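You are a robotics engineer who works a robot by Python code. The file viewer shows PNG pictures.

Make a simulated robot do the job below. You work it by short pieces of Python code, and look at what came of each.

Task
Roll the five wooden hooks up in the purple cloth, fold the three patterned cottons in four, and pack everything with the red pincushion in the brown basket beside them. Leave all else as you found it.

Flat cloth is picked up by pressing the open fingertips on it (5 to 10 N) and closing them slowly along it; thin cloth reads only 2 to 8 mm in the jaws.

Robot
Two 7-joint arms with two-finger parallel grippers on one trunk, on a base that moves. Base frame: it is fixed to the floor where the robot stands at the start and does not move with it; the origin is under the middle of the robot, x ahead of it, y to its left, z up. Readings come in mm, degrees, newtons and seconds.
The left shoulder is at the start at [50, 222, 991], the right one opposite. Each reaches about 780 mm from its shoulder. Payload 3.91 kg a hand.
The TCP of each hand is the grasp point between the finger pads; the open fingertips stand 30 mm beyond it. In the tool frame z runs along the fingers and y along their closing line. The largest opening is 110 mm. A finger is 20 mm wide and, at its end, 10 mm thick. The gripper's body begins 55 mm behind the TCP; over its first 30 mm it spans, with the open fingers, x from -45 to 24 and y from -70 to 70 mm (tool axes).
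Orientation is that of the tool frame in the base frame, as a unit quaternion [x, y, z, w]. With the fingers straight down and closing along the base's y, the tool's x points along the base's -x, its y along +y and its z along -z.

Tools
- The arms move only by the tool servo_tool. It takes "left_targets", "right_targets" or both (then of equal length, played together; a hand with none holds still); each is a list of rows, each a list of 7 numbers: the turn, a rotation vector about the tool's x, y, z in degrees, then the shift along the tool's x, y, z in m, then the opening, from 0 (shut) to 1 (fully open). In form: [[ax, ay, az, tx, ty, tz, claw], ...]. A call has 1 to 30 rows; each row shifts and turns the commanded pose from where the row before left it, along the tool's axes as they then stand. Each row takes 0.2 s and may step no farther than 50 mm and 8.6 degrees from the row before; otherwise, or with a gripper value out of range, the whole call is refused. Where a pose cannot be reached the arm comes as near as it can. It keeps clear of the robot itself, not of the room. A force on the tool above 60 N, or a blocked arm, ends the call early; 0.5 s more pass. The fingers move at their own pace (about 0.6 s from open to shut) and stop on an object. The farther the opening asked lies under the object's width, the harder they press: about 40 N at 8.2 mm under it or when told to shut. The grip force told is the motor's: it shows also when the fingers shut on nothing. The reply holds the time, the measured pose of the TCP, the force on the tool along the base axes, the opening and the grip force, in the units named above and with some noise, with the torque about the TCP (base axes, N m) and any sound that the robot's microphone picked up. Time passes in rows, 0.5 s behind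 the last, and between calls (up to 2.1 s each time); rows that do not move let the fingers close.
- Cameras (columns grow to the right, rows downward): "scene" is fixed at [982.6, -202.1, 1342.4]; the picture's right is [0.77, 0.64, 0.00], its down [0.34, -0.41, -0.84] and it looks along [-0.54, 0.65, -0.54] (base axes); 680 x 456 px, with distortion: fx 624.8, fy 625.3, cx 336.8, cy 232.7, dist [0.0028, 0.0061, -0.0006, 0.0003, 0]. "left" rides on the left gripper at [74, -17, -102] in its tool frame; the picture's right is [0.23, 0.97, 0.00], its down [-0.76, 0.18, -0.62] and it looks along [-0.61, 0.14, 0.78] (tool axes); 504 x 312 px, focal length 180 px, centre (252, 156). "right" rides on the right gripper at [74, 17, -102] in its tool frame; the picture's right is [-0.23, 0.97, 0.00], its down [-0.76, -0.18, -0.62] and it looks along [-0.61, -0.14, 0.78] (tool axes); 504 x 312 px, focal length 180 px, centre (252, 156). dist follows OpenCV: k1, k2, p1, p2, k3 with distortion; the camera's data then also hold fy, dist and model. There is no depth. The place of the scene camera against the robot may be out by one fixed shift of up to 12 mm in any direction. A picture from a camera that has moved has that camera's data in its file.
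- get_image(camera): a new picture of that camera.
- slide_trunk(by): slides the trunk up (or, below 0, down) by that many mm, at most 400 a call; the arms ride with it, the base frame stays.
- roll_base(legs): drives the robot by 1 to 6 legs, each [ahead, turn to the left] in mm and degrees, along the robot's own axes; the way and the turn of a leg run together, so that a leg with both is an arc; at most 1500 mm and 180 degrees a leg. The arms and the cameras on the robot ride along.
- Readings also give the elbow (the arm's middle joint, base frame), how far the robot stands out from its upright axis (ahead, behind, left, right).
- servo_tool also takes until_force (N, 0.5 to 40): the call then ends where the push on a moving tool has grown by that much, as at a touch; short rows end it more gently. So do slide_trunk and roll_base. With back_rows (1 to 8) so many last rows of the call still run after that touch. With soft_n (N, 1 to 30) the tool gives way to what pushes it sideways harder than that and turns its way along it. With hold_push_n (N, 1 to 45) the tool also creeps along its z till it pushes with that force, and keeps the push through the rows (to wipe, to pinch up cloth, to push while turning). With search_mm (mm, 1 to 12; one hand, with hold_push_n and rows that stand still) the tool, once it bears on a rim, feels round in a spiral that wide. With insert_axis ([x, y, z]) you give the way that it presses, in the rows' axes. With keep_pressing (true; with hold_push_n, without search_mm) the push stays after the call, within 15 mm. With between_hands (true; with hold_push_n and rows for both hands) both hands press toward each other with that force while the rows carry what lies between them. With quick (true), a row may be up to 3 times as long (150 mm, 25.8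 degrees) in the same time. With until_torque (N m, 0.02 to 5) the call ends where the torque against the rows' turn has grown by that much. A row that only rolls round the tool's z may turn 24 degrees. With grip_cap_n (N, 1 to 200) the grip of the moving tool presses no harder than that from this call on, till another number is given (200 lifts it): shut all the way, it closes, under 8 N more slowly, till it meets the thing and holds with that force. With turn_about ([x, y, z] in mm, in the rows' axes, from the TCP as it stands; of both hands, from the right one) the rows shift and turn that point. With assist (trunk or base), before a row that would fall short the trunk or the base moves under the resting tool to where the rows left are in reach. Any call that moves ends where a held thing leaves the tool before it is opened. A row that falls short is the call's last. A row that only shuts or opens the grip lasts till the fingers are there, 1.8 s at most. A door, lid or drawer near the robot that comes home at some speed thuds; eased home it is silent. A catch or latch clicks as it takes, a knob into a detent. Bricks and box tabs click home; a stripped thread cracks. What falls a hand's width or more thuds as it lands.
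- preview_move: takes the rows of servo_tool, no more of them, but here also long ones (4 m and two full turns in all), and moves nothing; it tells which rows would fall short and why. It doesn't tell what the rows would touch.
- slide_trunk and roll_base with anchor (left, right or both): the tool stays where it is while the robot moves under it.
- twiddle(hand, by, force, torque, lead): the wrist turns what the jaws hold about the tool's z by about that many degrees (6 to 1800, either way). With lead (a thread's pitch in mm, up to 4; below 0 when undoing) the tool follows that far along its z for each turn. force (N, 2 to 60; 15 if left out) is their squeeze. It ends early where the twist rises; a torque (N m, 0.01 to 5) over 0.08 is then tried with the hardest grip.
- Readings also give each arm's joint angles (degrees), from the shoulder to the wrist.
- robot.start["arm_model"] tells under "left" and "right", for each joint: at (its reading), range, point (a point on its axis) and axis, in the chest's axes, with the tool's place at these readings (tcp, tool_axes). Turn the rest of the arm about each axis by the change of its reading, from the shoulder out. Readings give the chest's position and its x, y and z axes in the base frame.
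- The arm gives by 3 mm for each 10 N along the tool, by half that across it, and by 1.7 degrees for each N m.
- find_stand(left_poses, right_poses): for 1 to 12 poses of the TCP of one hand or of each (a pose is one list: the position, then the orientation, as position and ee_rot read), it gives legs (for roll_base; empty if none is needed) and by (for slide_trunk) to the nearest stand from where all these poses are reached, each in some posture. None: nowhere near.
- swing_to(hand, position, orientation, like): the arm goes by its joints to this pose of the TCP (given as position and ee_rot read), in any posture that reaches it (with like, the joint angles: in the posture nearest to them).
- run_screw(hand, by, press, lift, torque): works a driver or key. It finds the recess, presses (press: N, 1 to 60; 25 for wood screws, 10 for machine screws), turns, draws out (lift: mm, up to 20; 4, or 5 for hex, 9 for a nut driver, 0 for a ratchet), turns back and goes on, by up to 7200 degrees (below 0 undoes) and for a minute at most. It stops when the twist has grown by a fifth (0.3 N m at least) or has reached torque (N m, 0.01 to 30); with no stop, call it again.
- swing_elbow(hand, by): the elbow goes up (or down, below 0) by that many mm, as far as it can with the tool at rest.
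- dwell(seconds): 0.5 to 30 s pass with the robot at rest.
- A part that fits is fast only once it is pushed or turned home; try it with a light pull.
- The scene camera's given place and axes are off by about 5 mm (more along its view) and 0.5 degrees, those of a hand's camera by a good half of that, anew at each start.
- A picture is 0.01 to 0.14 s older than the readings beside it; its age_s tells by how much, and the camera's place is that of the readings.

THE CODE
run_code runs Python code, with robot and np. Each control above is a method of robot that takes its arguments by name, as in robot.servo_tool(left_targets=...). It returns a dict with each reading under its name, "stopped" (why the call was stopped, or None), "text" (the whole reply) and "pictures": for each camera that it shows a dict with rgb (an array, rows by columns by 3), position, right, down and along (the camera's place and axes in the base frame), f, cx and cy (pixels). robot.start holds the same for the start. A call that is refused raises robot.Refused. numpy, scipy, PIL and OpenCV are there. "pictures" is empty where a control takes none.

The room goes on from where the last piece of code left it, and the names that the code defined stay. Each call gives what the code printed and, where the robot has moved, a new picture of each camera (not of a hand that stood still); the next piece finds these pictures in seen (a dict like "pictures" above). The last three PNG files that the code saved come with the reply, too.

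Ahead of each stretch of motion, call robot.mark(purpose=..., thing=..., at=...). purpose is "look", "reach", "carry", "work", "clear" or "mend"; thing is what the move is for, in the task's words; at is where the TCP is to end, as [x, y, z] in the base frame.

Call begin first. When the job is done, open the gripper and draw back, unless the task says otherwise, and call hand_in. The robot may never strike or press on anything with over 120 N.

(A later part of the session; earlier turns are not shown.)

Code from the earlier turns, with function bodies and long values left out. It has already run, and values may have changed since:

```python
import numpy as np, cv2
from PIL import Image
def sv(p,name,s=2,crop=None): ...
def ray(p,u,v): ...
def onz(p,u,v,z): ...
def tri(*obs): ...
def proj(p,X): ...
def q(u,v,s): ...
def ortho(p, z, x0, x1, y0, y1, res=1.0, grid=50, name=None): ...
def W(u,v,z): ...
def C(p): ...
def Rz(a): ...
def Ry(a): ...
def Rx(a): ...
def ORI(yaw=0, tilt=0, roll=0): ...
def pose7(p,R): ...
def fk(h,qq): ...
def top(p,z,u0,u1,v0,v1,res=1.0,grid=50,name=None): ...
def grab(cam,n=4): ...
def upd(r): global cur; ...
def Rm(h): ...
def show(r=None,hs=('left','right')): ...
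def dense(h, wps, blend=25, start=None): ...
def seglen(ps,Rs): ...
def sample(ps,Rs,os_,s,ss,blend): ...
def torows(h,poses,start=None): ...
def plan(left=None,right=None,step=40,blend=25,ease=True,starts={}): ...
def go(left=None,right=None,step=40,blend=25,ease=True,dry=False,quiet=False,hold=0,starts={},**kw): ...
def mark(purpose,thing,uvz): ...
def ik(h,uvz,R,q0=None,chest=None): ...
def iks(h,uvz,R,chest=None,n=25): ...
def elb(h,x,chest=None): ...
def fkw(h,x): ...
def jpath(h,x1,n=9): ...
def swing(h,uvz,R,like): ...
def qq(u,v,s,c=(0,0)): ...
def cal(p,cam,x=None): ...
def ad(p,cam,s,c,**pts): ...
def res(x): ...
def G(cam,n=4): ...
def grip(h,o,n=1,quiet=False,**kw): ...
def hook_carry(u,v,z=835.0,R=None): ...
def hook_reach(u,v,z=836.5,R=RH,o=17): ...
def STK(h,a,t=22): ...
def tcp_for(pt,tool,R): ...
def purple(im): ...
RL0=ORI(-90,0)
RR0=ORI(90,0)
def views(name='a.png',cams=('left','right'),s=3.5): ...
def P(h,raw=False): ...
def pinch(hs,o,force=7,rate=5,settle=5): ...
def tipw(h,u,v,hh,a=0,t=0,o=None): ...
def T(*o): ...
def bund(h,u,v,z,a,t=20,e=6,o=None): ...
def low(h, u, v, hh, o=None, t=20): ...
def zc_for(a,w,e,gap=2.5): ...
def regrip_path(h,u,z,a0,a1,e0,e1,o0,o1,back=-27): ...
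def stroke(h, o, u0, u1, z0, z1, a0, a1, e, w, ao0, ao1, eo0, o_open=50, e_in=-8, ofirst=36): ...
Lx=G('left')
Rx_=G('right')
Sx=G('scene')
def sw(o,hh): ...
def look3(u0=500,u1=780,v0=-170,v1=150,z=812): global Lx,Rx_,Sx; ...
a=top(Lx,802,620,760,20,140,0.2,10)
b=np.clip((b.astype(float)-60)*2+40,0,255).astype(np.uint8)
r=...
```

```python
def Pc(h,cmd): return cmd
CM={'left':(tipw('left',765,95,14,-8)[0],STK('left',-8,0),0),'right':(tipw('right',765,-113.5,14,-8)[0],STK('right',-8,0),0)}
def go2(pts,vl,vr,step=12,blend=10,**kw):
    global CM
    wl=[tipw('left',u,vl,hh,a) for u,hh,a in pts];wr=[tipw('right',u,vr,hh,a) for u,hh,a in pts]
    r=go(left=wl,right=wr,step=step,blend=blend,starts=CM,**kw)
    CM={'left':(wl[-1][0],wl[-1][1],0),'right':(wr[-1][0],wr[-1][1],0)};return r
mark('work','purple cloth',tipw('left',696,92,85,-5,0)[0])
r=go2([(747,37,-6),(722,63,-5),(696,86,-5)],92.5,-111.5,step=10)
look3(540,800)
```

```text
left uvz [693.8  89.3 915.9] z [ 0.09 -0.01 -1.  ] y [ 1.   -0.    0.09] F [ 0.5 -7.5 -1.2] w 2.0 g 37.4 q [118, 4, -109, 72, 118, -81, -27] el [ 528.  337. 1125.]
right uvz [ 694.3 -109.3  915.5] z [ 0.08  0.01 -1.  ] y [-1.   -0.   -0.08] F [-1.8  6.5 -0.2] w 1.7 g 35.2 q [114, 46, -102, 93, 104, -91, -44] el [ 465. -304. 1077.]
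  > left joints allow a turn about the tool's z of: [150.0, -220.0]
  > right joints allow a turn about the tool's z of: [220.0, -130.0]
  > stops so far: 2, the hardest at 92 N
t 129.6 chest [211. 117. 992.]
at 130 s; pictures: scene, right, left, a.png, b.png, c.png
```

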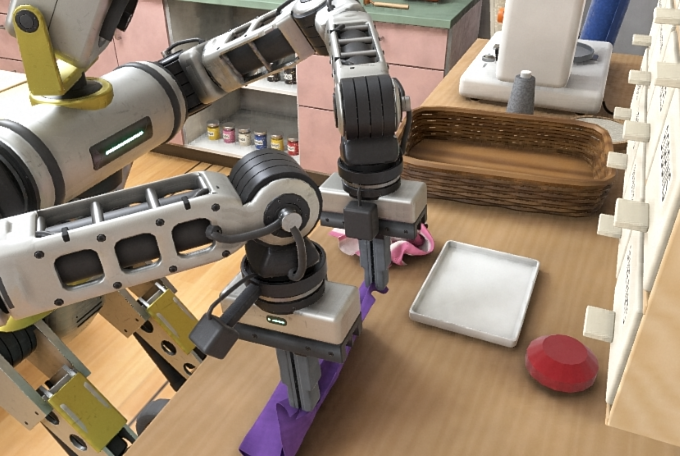

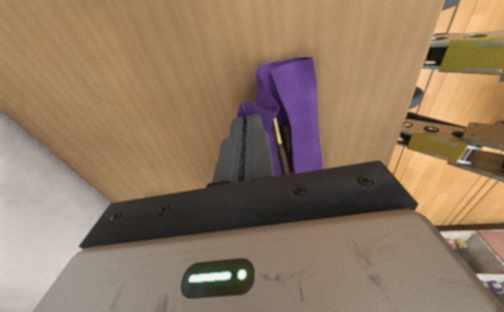

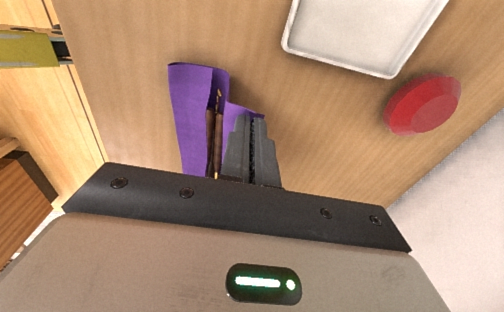

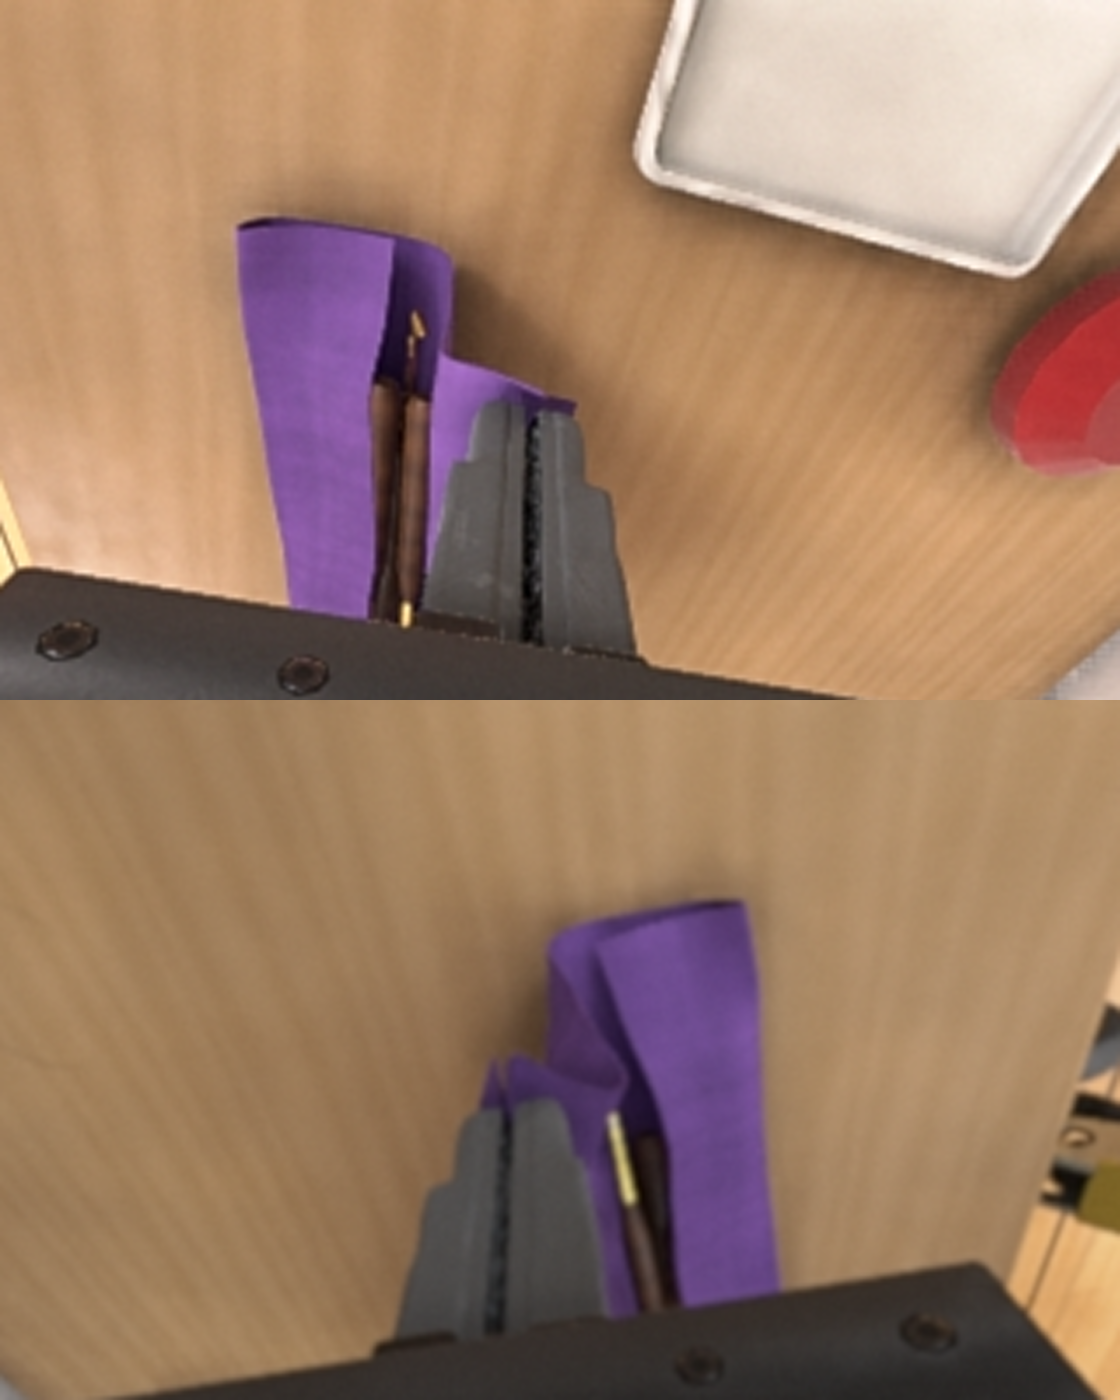

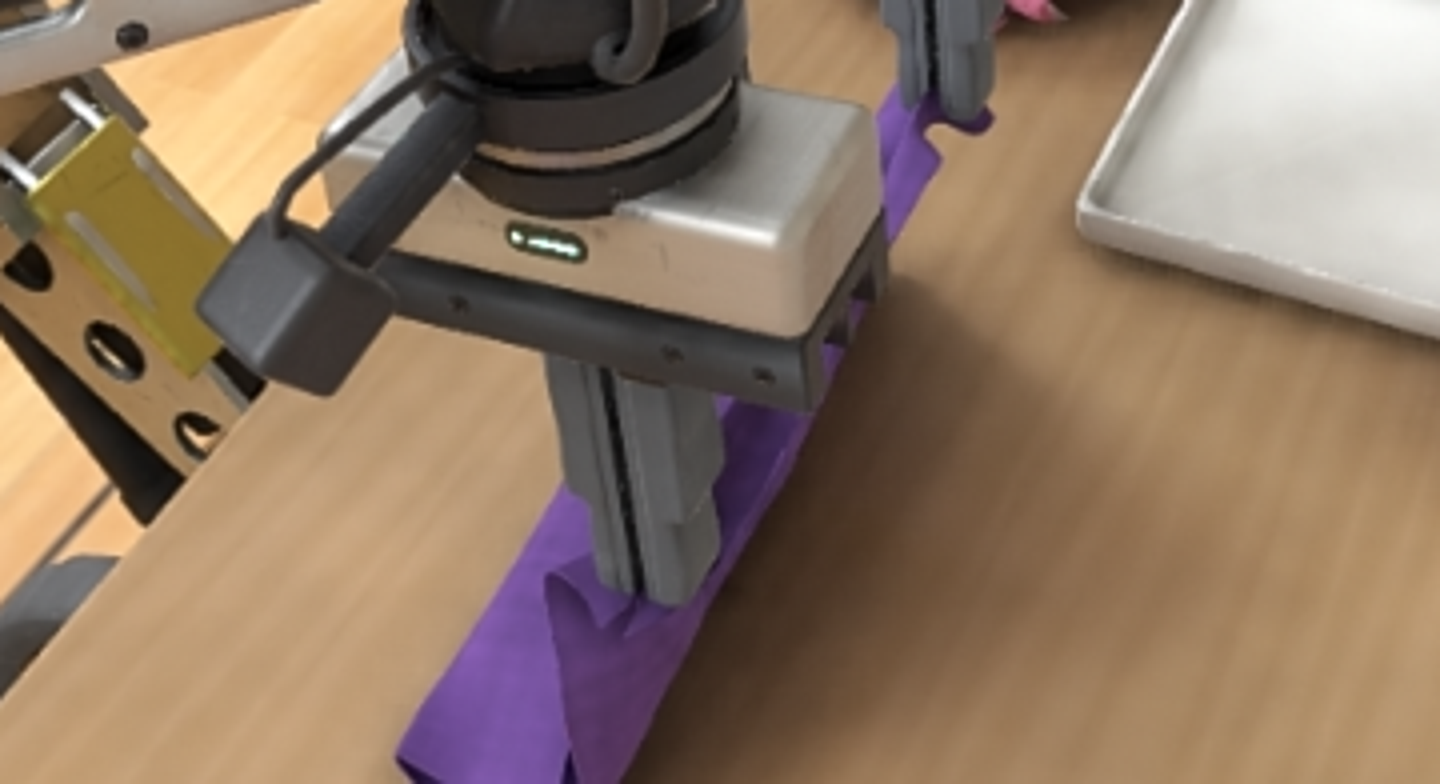

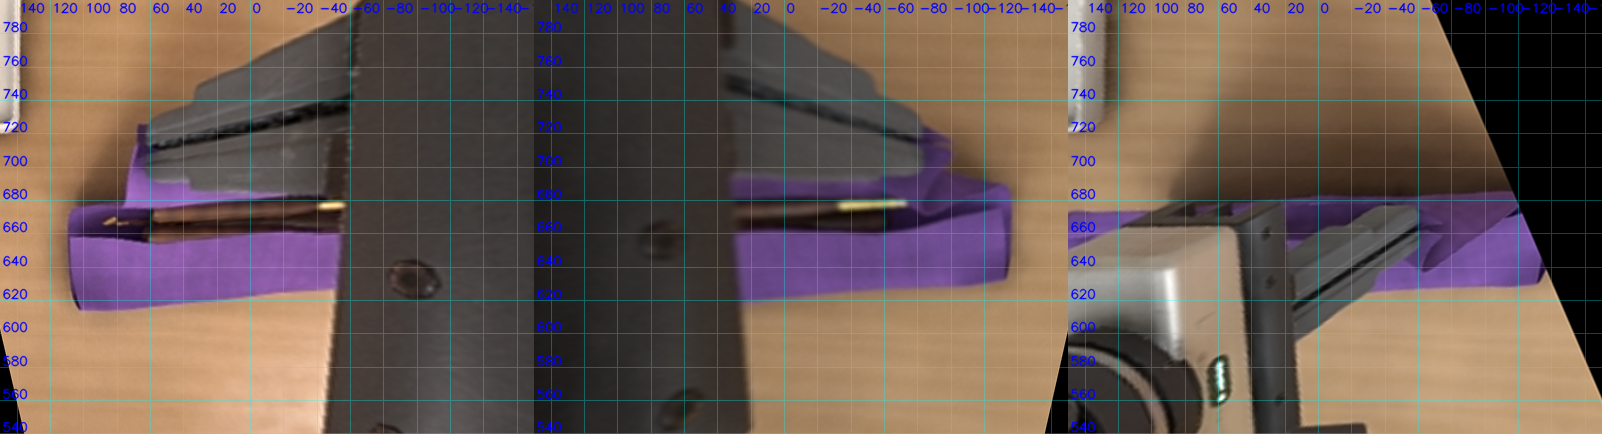

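```python
mark('work','purple cloth',tipw('left',592,92,8,-5,0)[0])
r=go2([(670,92,-5),(640,85,-5),(612,62,-5),(598,35,-3),(592,9,0)],91.5,-110.5,step=14)
look3(540,760)
```

```text
left uvz [592.5  89.2 840.1] z [-0.   -0.01 -1.  ] y [ 1. -0. -0.] F [-0.3 -6.2  1.7] w 2.0 g 37.3 q [116, 8, -111, 98, 115, -71, -9] el [ 531.  358. 1116.]
right uvz [ 593.1 -108.1  842.1] z [-0.    0.01 -1.  ] y [-1.  0.  0.] F [-1.3  5.7  5.6] w 1.7 g 35.2 q [111, 57, -107, 118, 101, -85, -31] el [ 428. -345. 1050.]
  > left joints allow a turn about the tool's z of: [160.0, -210.0]
  > right joints allow a turn about the tool's z of: [200.0, -140.0]
  > stops so far: 2, the hardest at 92 N
t 132.8 chest [211. 117. 992.]
at 133 s; pictures: scene, right, left, a.png, b.png, c.png
```

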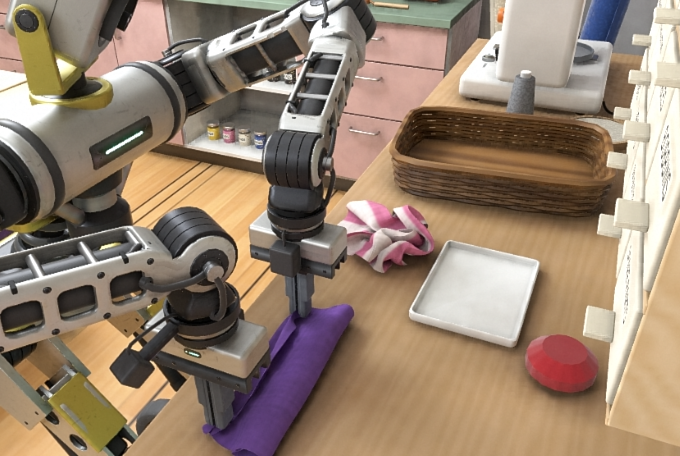

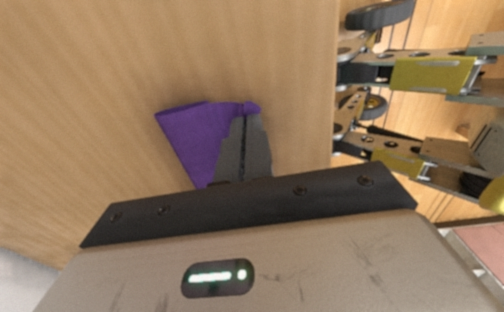

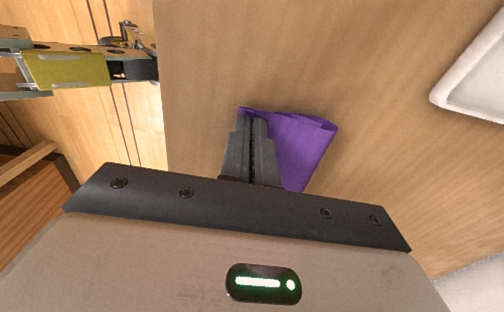

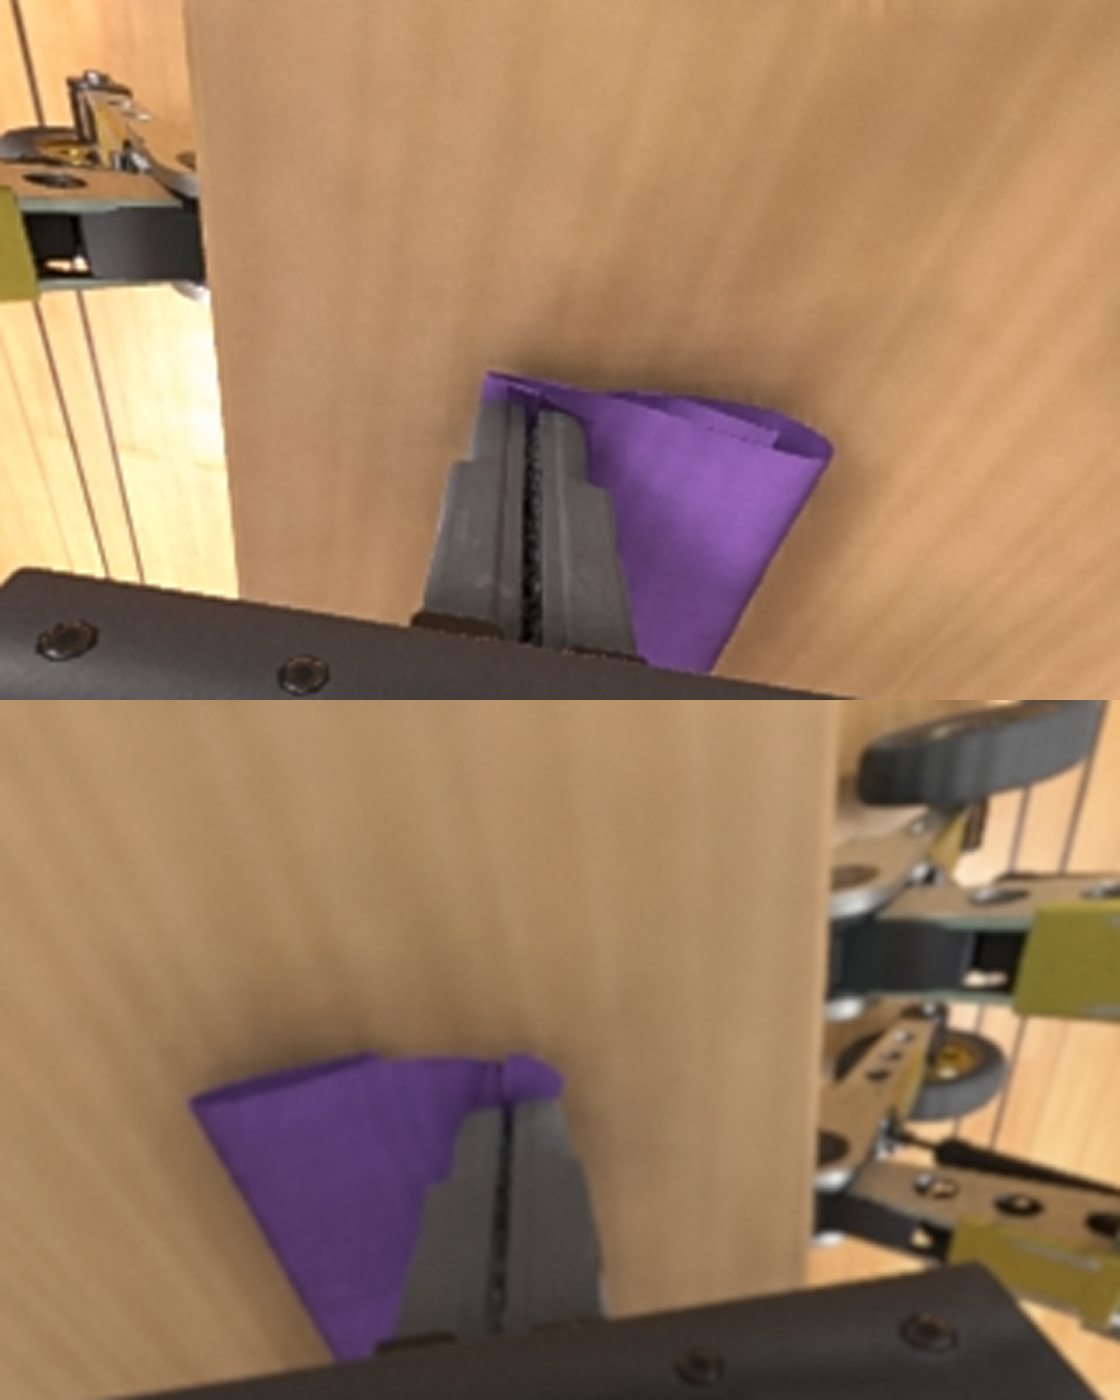

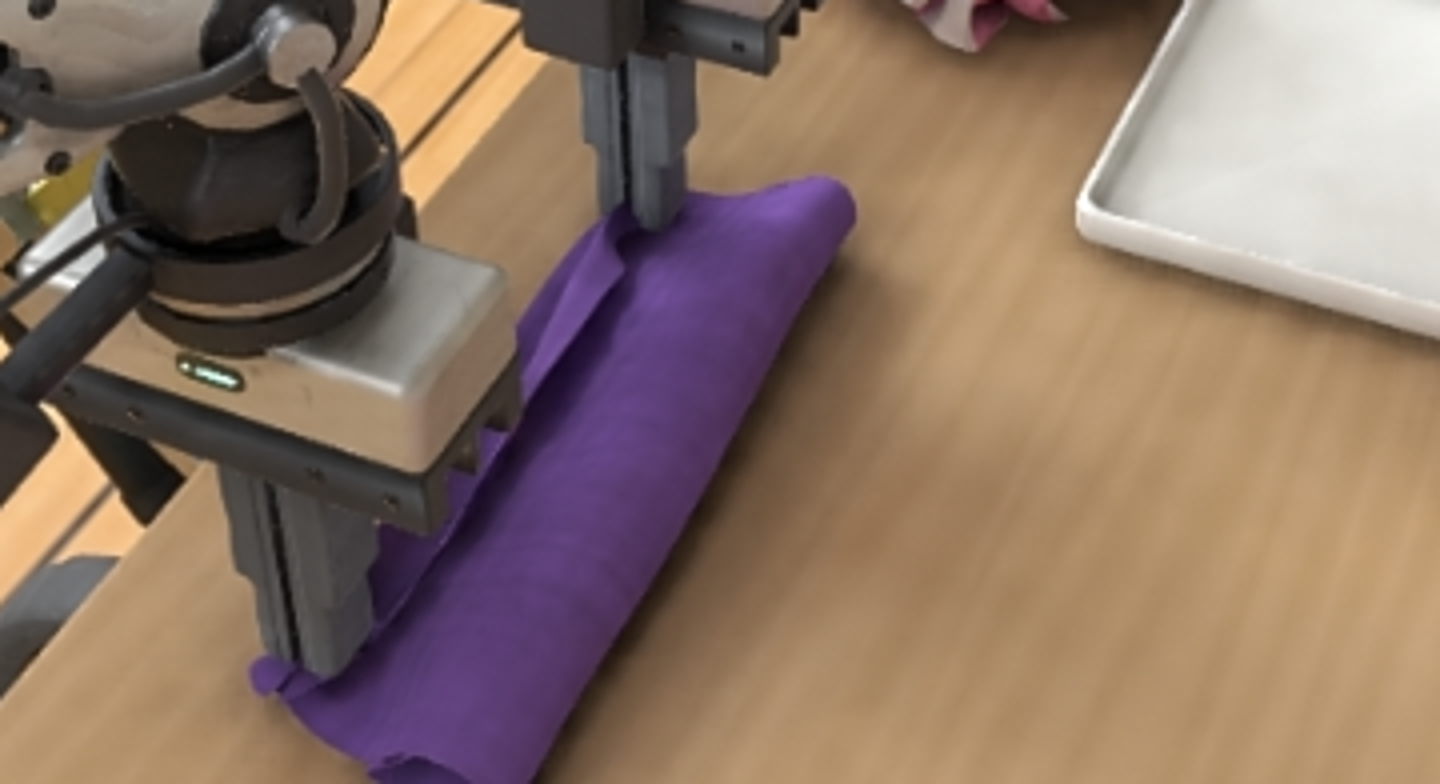

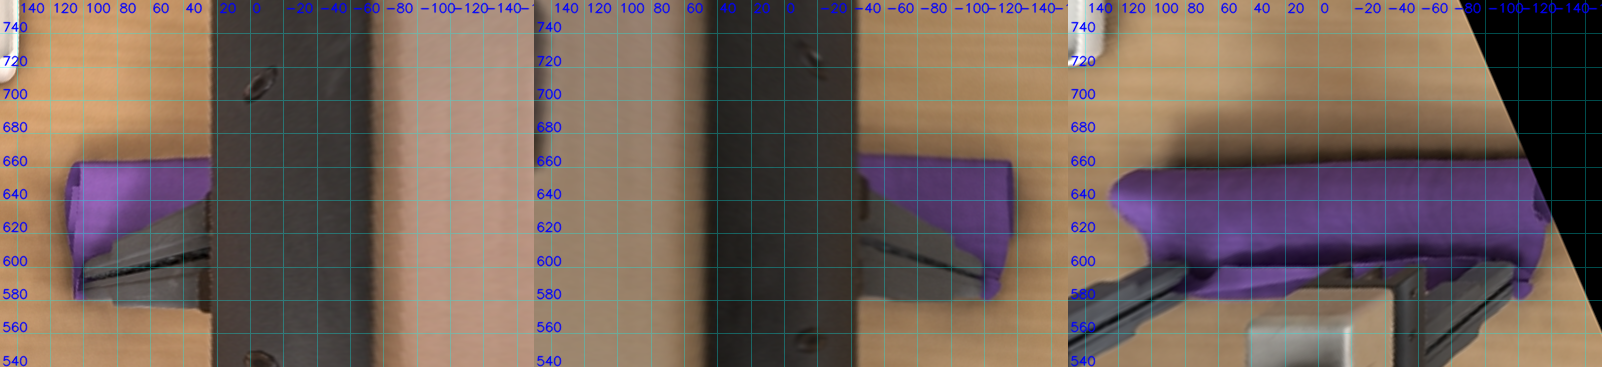

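```python
r=go2([(592,10,0)],89.5,-108.5,quiet=True)
mark('clear','purple cloth',tipw('left',610,75,80,0,20)[0])
grip(('left','right'),11,quiet=True)
r=go(left=[tipw('left',580,89,7,8,0,12),tipw('left',545,89,6.5,8,0,12),tipw('left',540,90,30,5,5,20),tipw('left',620,85,80,0,20,62)],right=[tipw('right',580,-108,10,8,0,12),tipw('right',545,-108,6.5,8,0,12),tipw('right',540,-110,30,5,5,20),tipw('right',600,-135,80,0,20,62)],step=18,blend=6)
look3(500,720)
```

```text
left uvz [619.8  94.9 909.2] z [ 0.   -0.34 -0.94] y [ 1.   -0.    0.01] F [-0.8 -1.7 -0.3] w 62.2 g 0.1 q [115, 22, -102, 99, 119, -65, -18] el [ 521.  431. 1108.]
right uvz [ 599.5 -147.5  906.5] z [ 0.    0.33 -0.94] y [-1.  0. -0.] F [-1.9 -0.6 -0.6] w 61.6 g 0.1 q [112, 70, -98, 110, 116, -87, -48] el [ 371. -379. 1034.]
  > left joints allow a turn about the tool's z of: [160.0, -220.0]
  > right joints allow a turn about the tool's z of: [220.0, -120.0]
  > stops so far: 2, the hardest at 92 N
t 138.3 chest [211. 117. 992.]
at 138 s; pictures: scene, right, left, a.png, b.png, c.png
```

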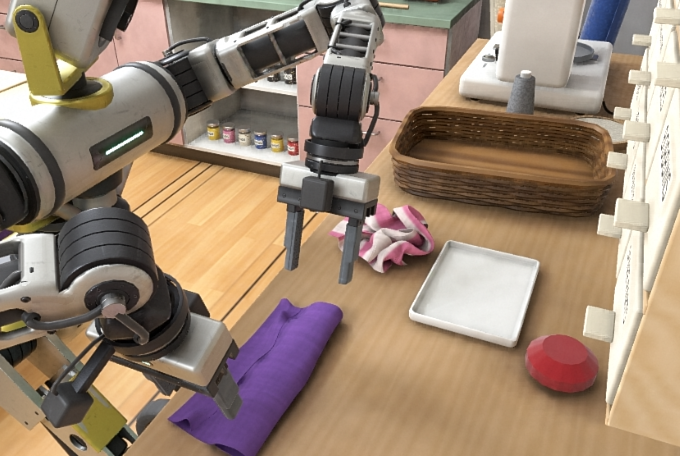

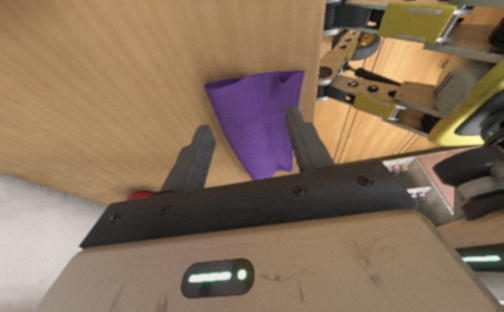

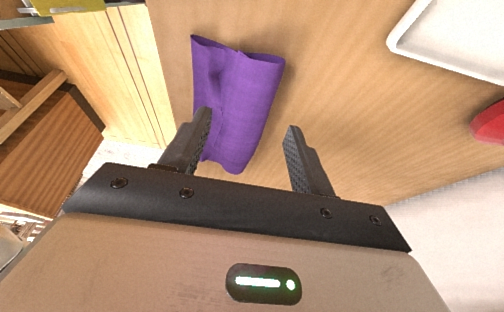

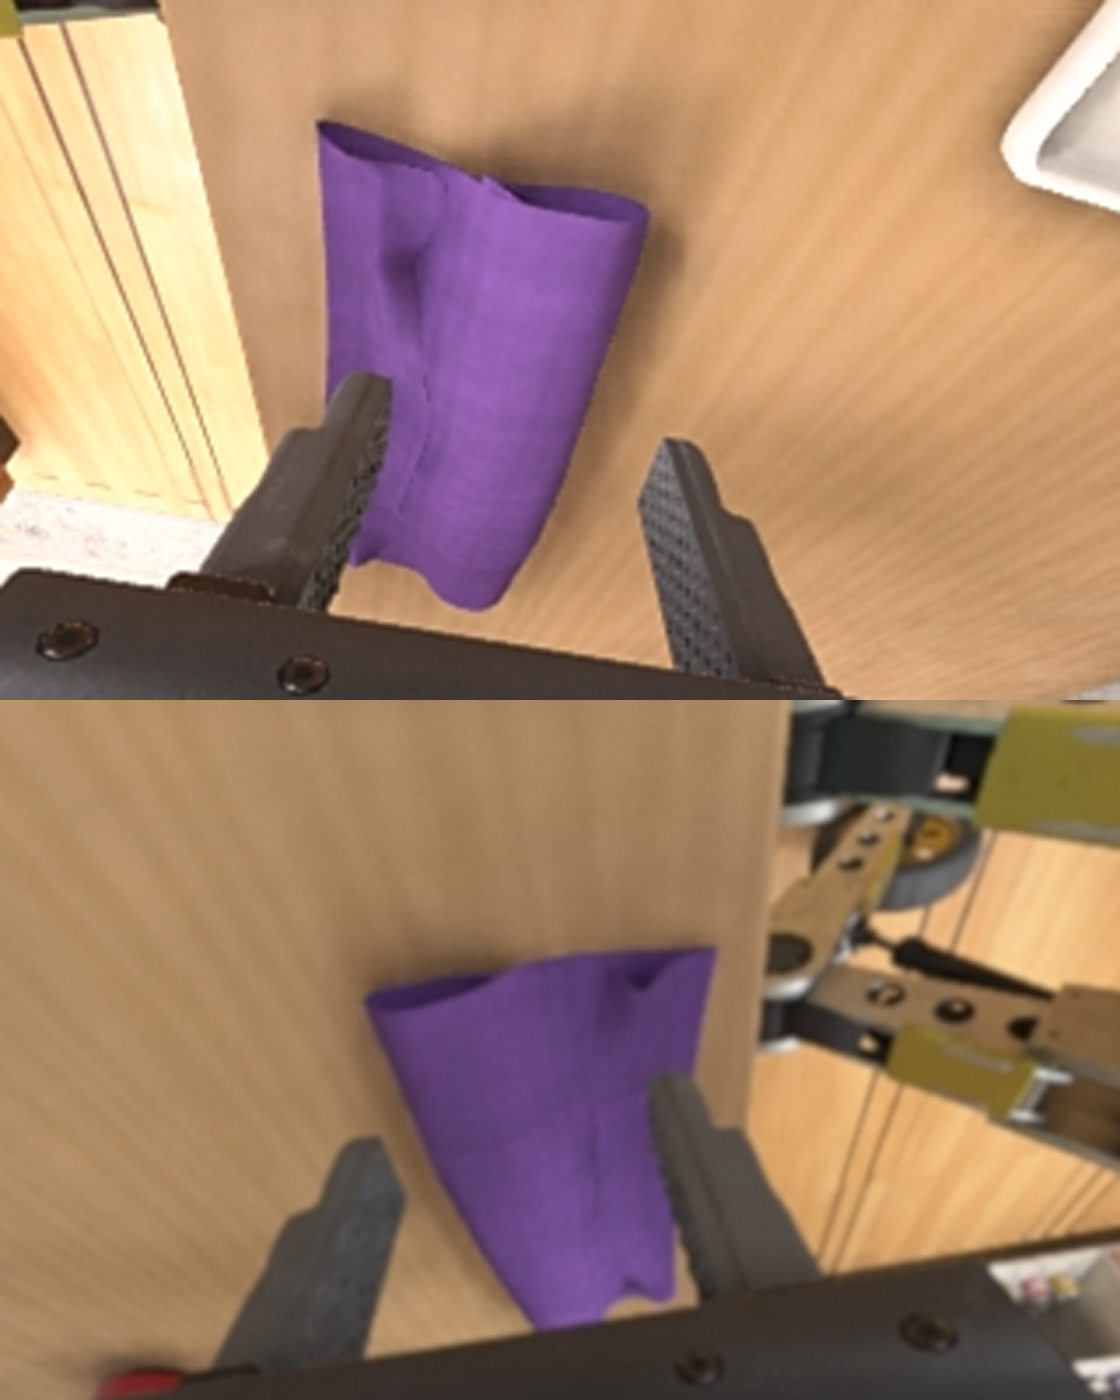

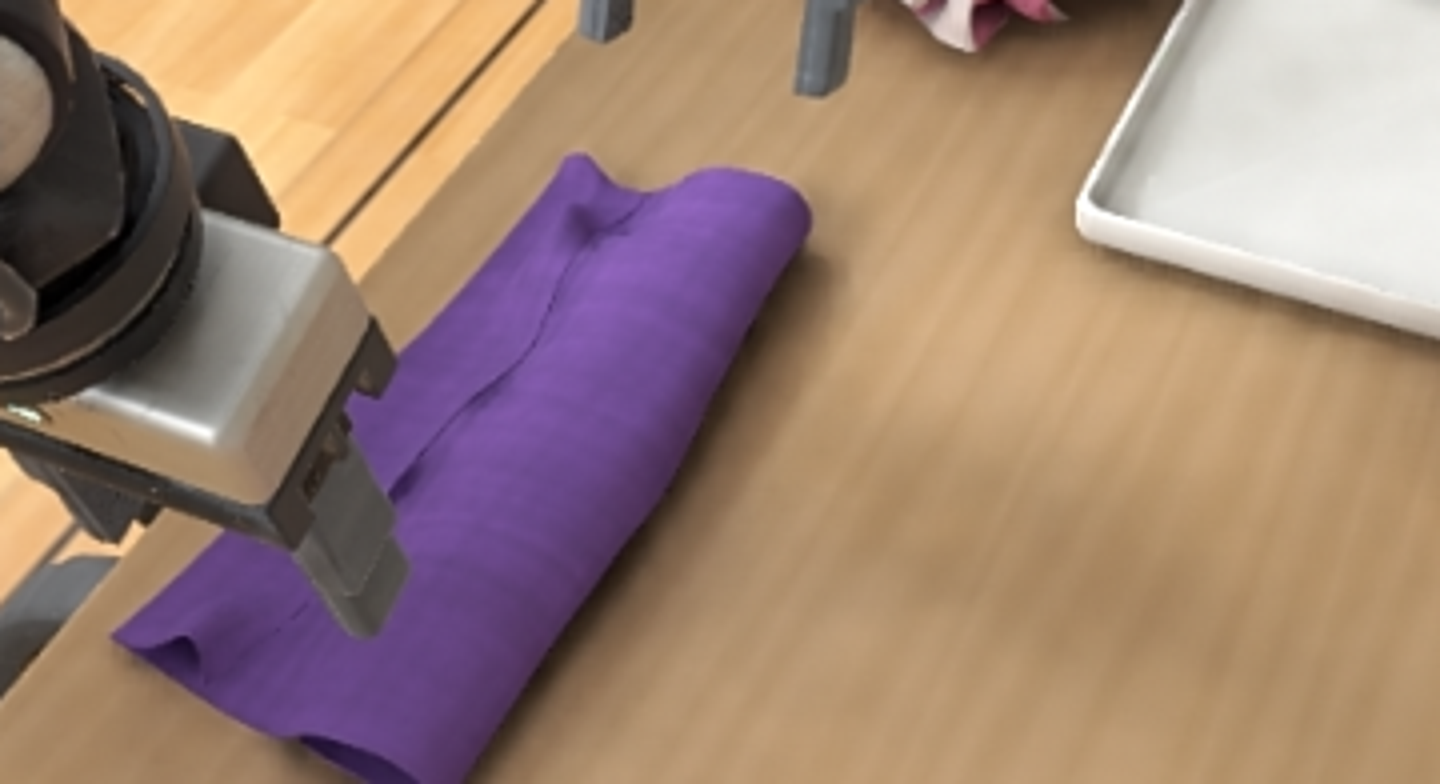

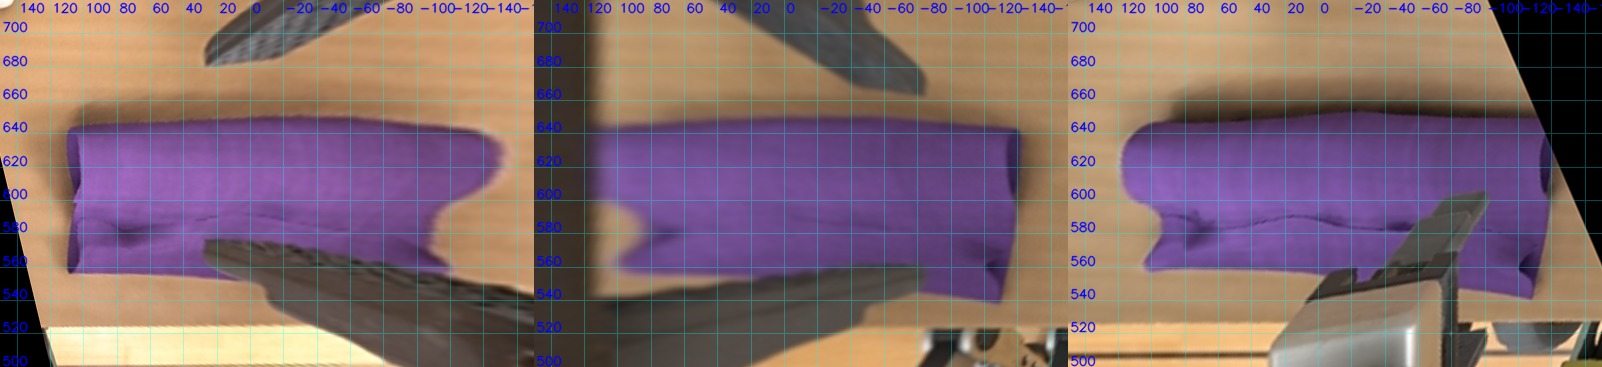

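```python
RB=STK('right',0,6)
def lowR(u,v,hh,o=None): return (tcp_for((u,v,801+hh),(0,0,30),RB),RB,o)
mark('reach','purple cloth',lowR(625,-2,4)[0])
r=go(right=[lowR(622,-30,62,62),lowR(625,-2,45,62),lowR(625,-2,26)],step=35,blend=12,quiet=True)
assert not r['stopped']
r=go(right=[lowR(625,-2,4.5)],step=5,ease=False,until_force=7)
mark('work','purple cloth',lowR(625,-2,4)[0])
r=grip('right',0,grip_cap_n=10)
look3(500,720)
```

```text
right uvz [625.   -5.6 835.2] z [ 0.    0.11 -0.99] y [-1. -0. -0.] F [-1.8  0.   0.3] w 61.6 g 0.2 q [108, 39, -105, 108, 104, -77, -24] el [ 492. -280. 1059.]
  > right joints allow a turn about the tool's z of: [210.0, -150.0]
  > stops so far: 2, the hardest at 92 N
t 141.4 chest [211. 117. 991.]
right uvz [624.6  -5.2 836.2] z [ 0.    0.11 -0.99] y [-1. -0. -0.] F [-2.   0.6  1.2] w 24.4 g 9.9 q [108, 39, -105, 108, 104, -77, -24] el [ 492. -280. 1059.]
  > right joints allow a turn about the tool's z of: [210.0, -150.0]
  > stops so far: 2, the hardest at 92 N
t 144.4 chest [211. 117. 991.]
at 144 s; pictures: scene, right, a.png, b.png, c.png
```

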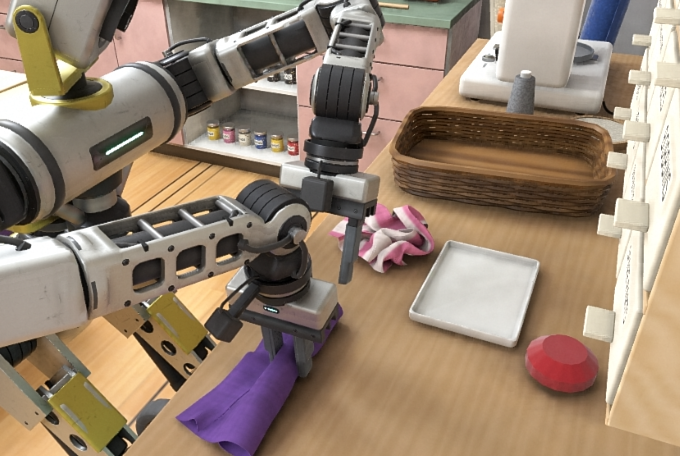

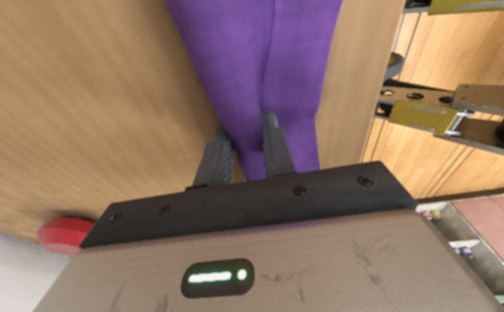

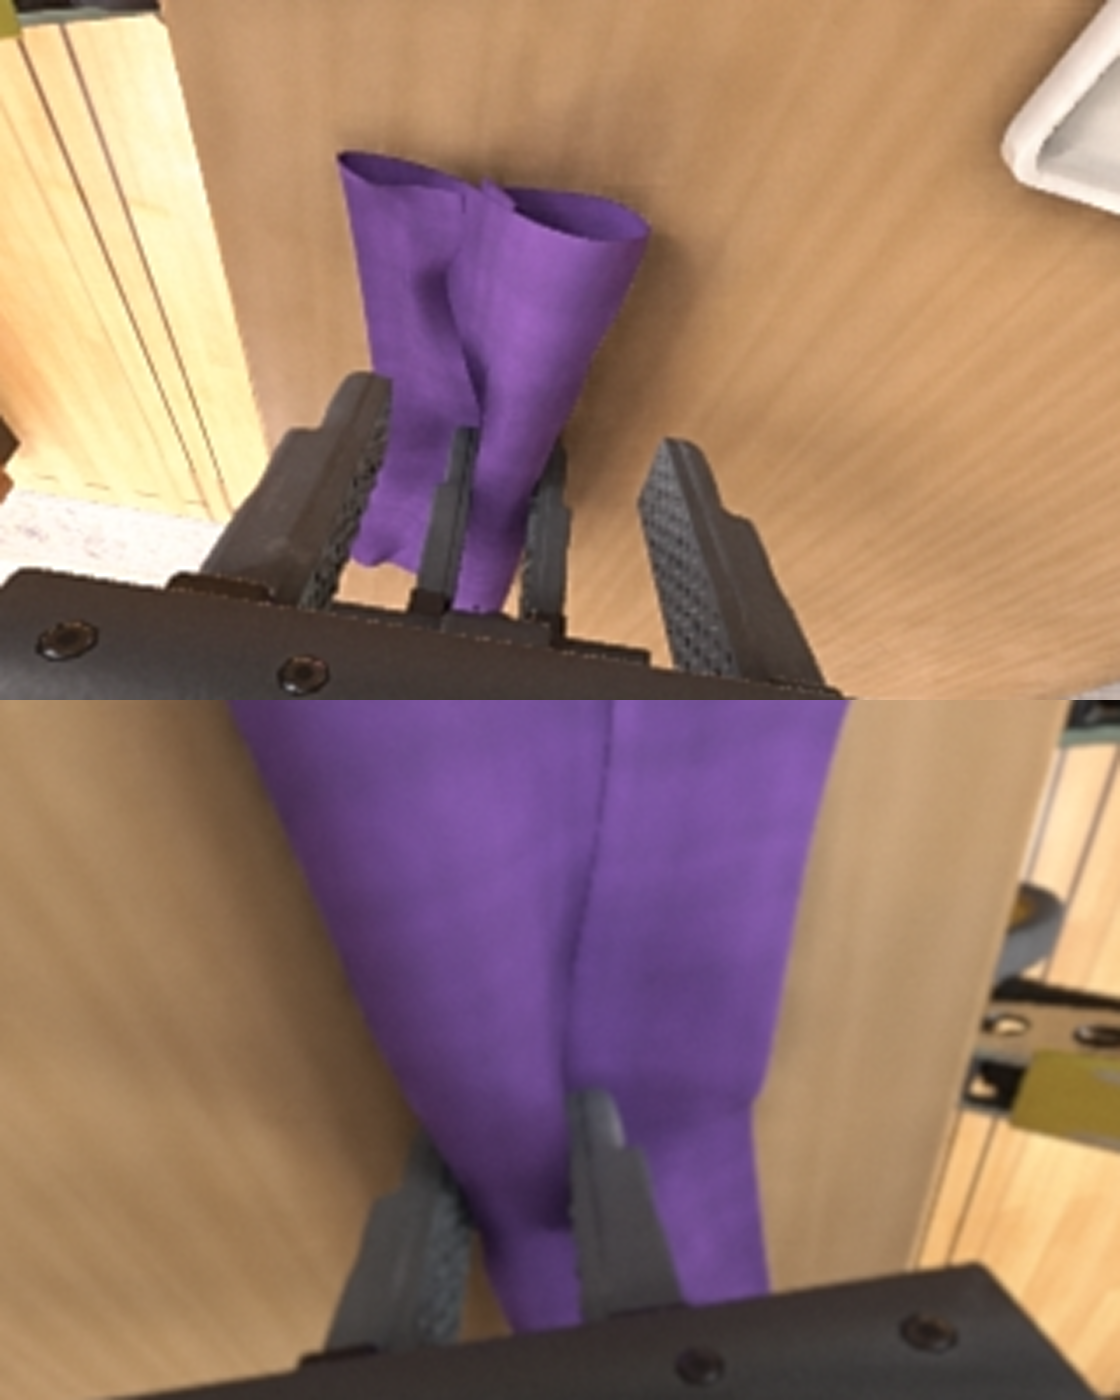

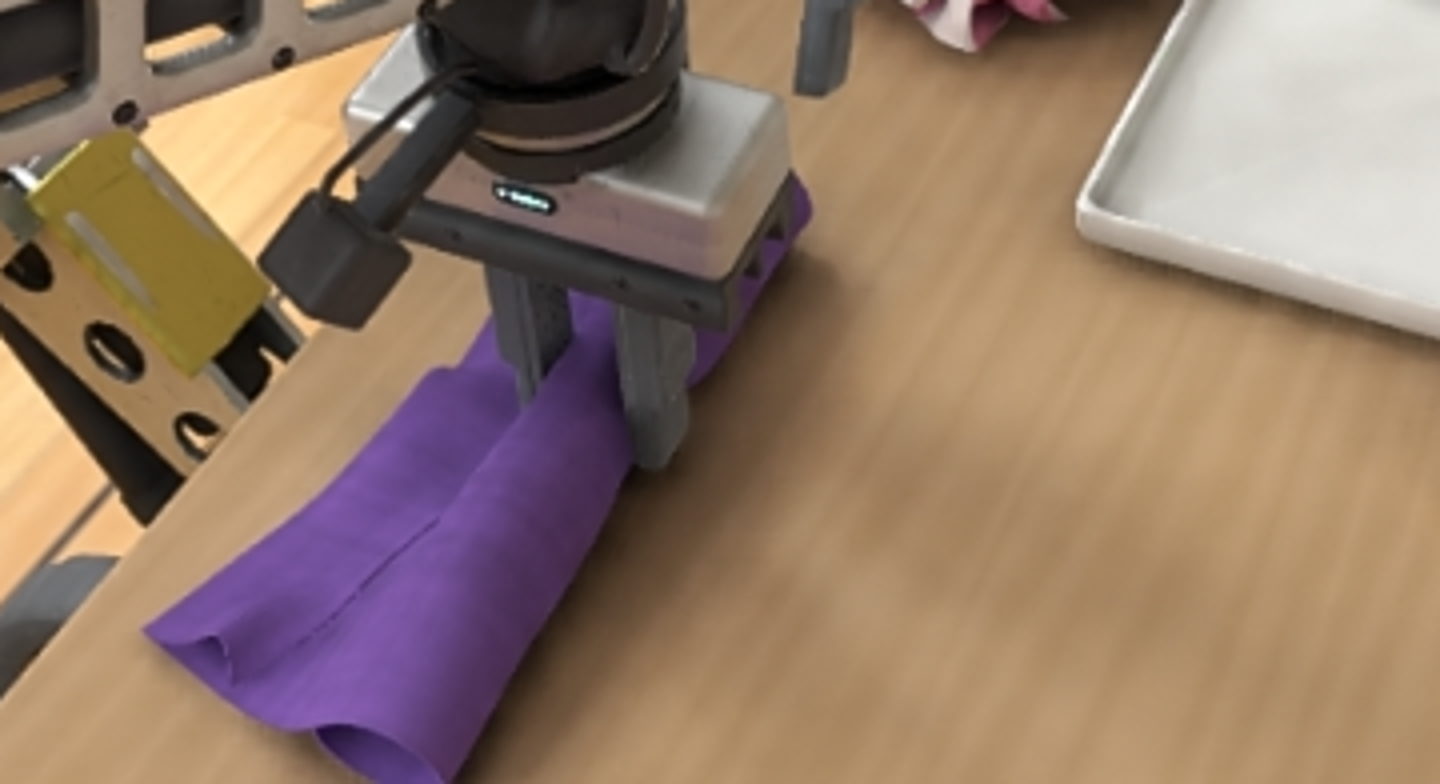

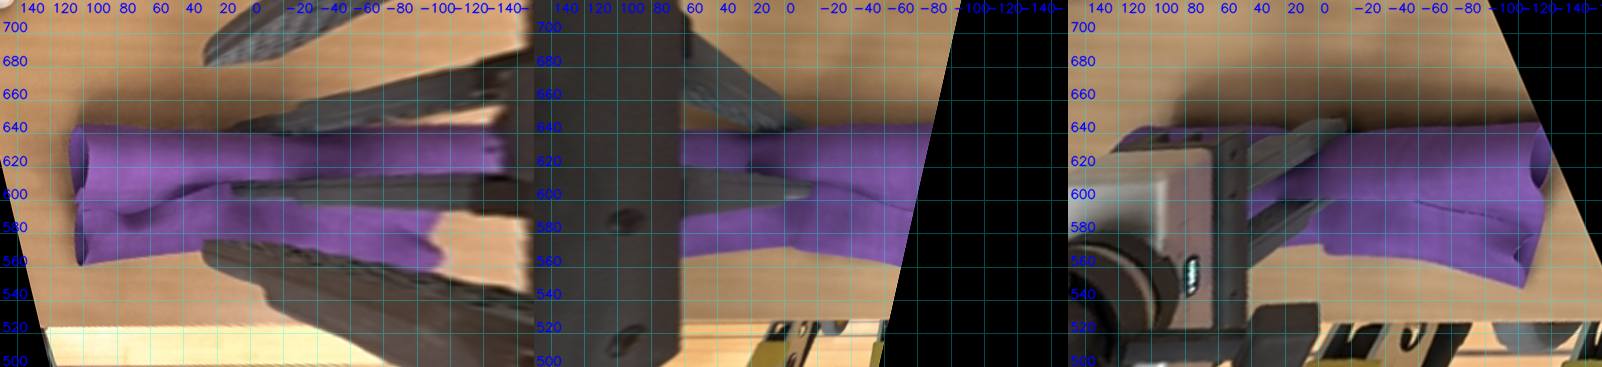

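```python
mark('work','purple cloth',lowR(675,-2,100)[0])
r=go(left=[tipw('left',630,140,88,0,20),tipw('left',660,160,105,0,20),tipw('left',675,160,115,0,20)],right=[lowR(622,-2,22),lowR(635,-2,65),lowR(675,-2,100)],step=20,blend=12)
look3(500,720)
sv(Sx,'b.png',4,(160,200,500,456))
```

```text
left uvz [675.9 169.8 943.9] z [-0.   -0.34 -0.94] y [ 1. -0. -0.] F [-2.3 -0.9 -0.3] w 62.2 g 0.1 q [115, 30, -100, 89, 122, -76, -33] el [ 507.  468. 1100.]
right uvz [674.9  -5.2 930.3] z [-0.    0.11 -0.99] y [-1. -0. -0.] F [-2.8  0.2 -1.8] w 23.2 g 10.3 q [114, 33, -100, 90, 113, -89, -34] el [ 498. -253. 1094.]
  > left joints allow a turn about the tool's z of: [140.0, -230.0]
  > right joints allow a turn about the tool's z of: [230.0, -140.0]
  > stops so far: 2, the hardest at 92 N
t 146.7 chest [211. 117. 992.]
at 148 s; pictures: scene, right, left, a.png, c.png, b.png
```

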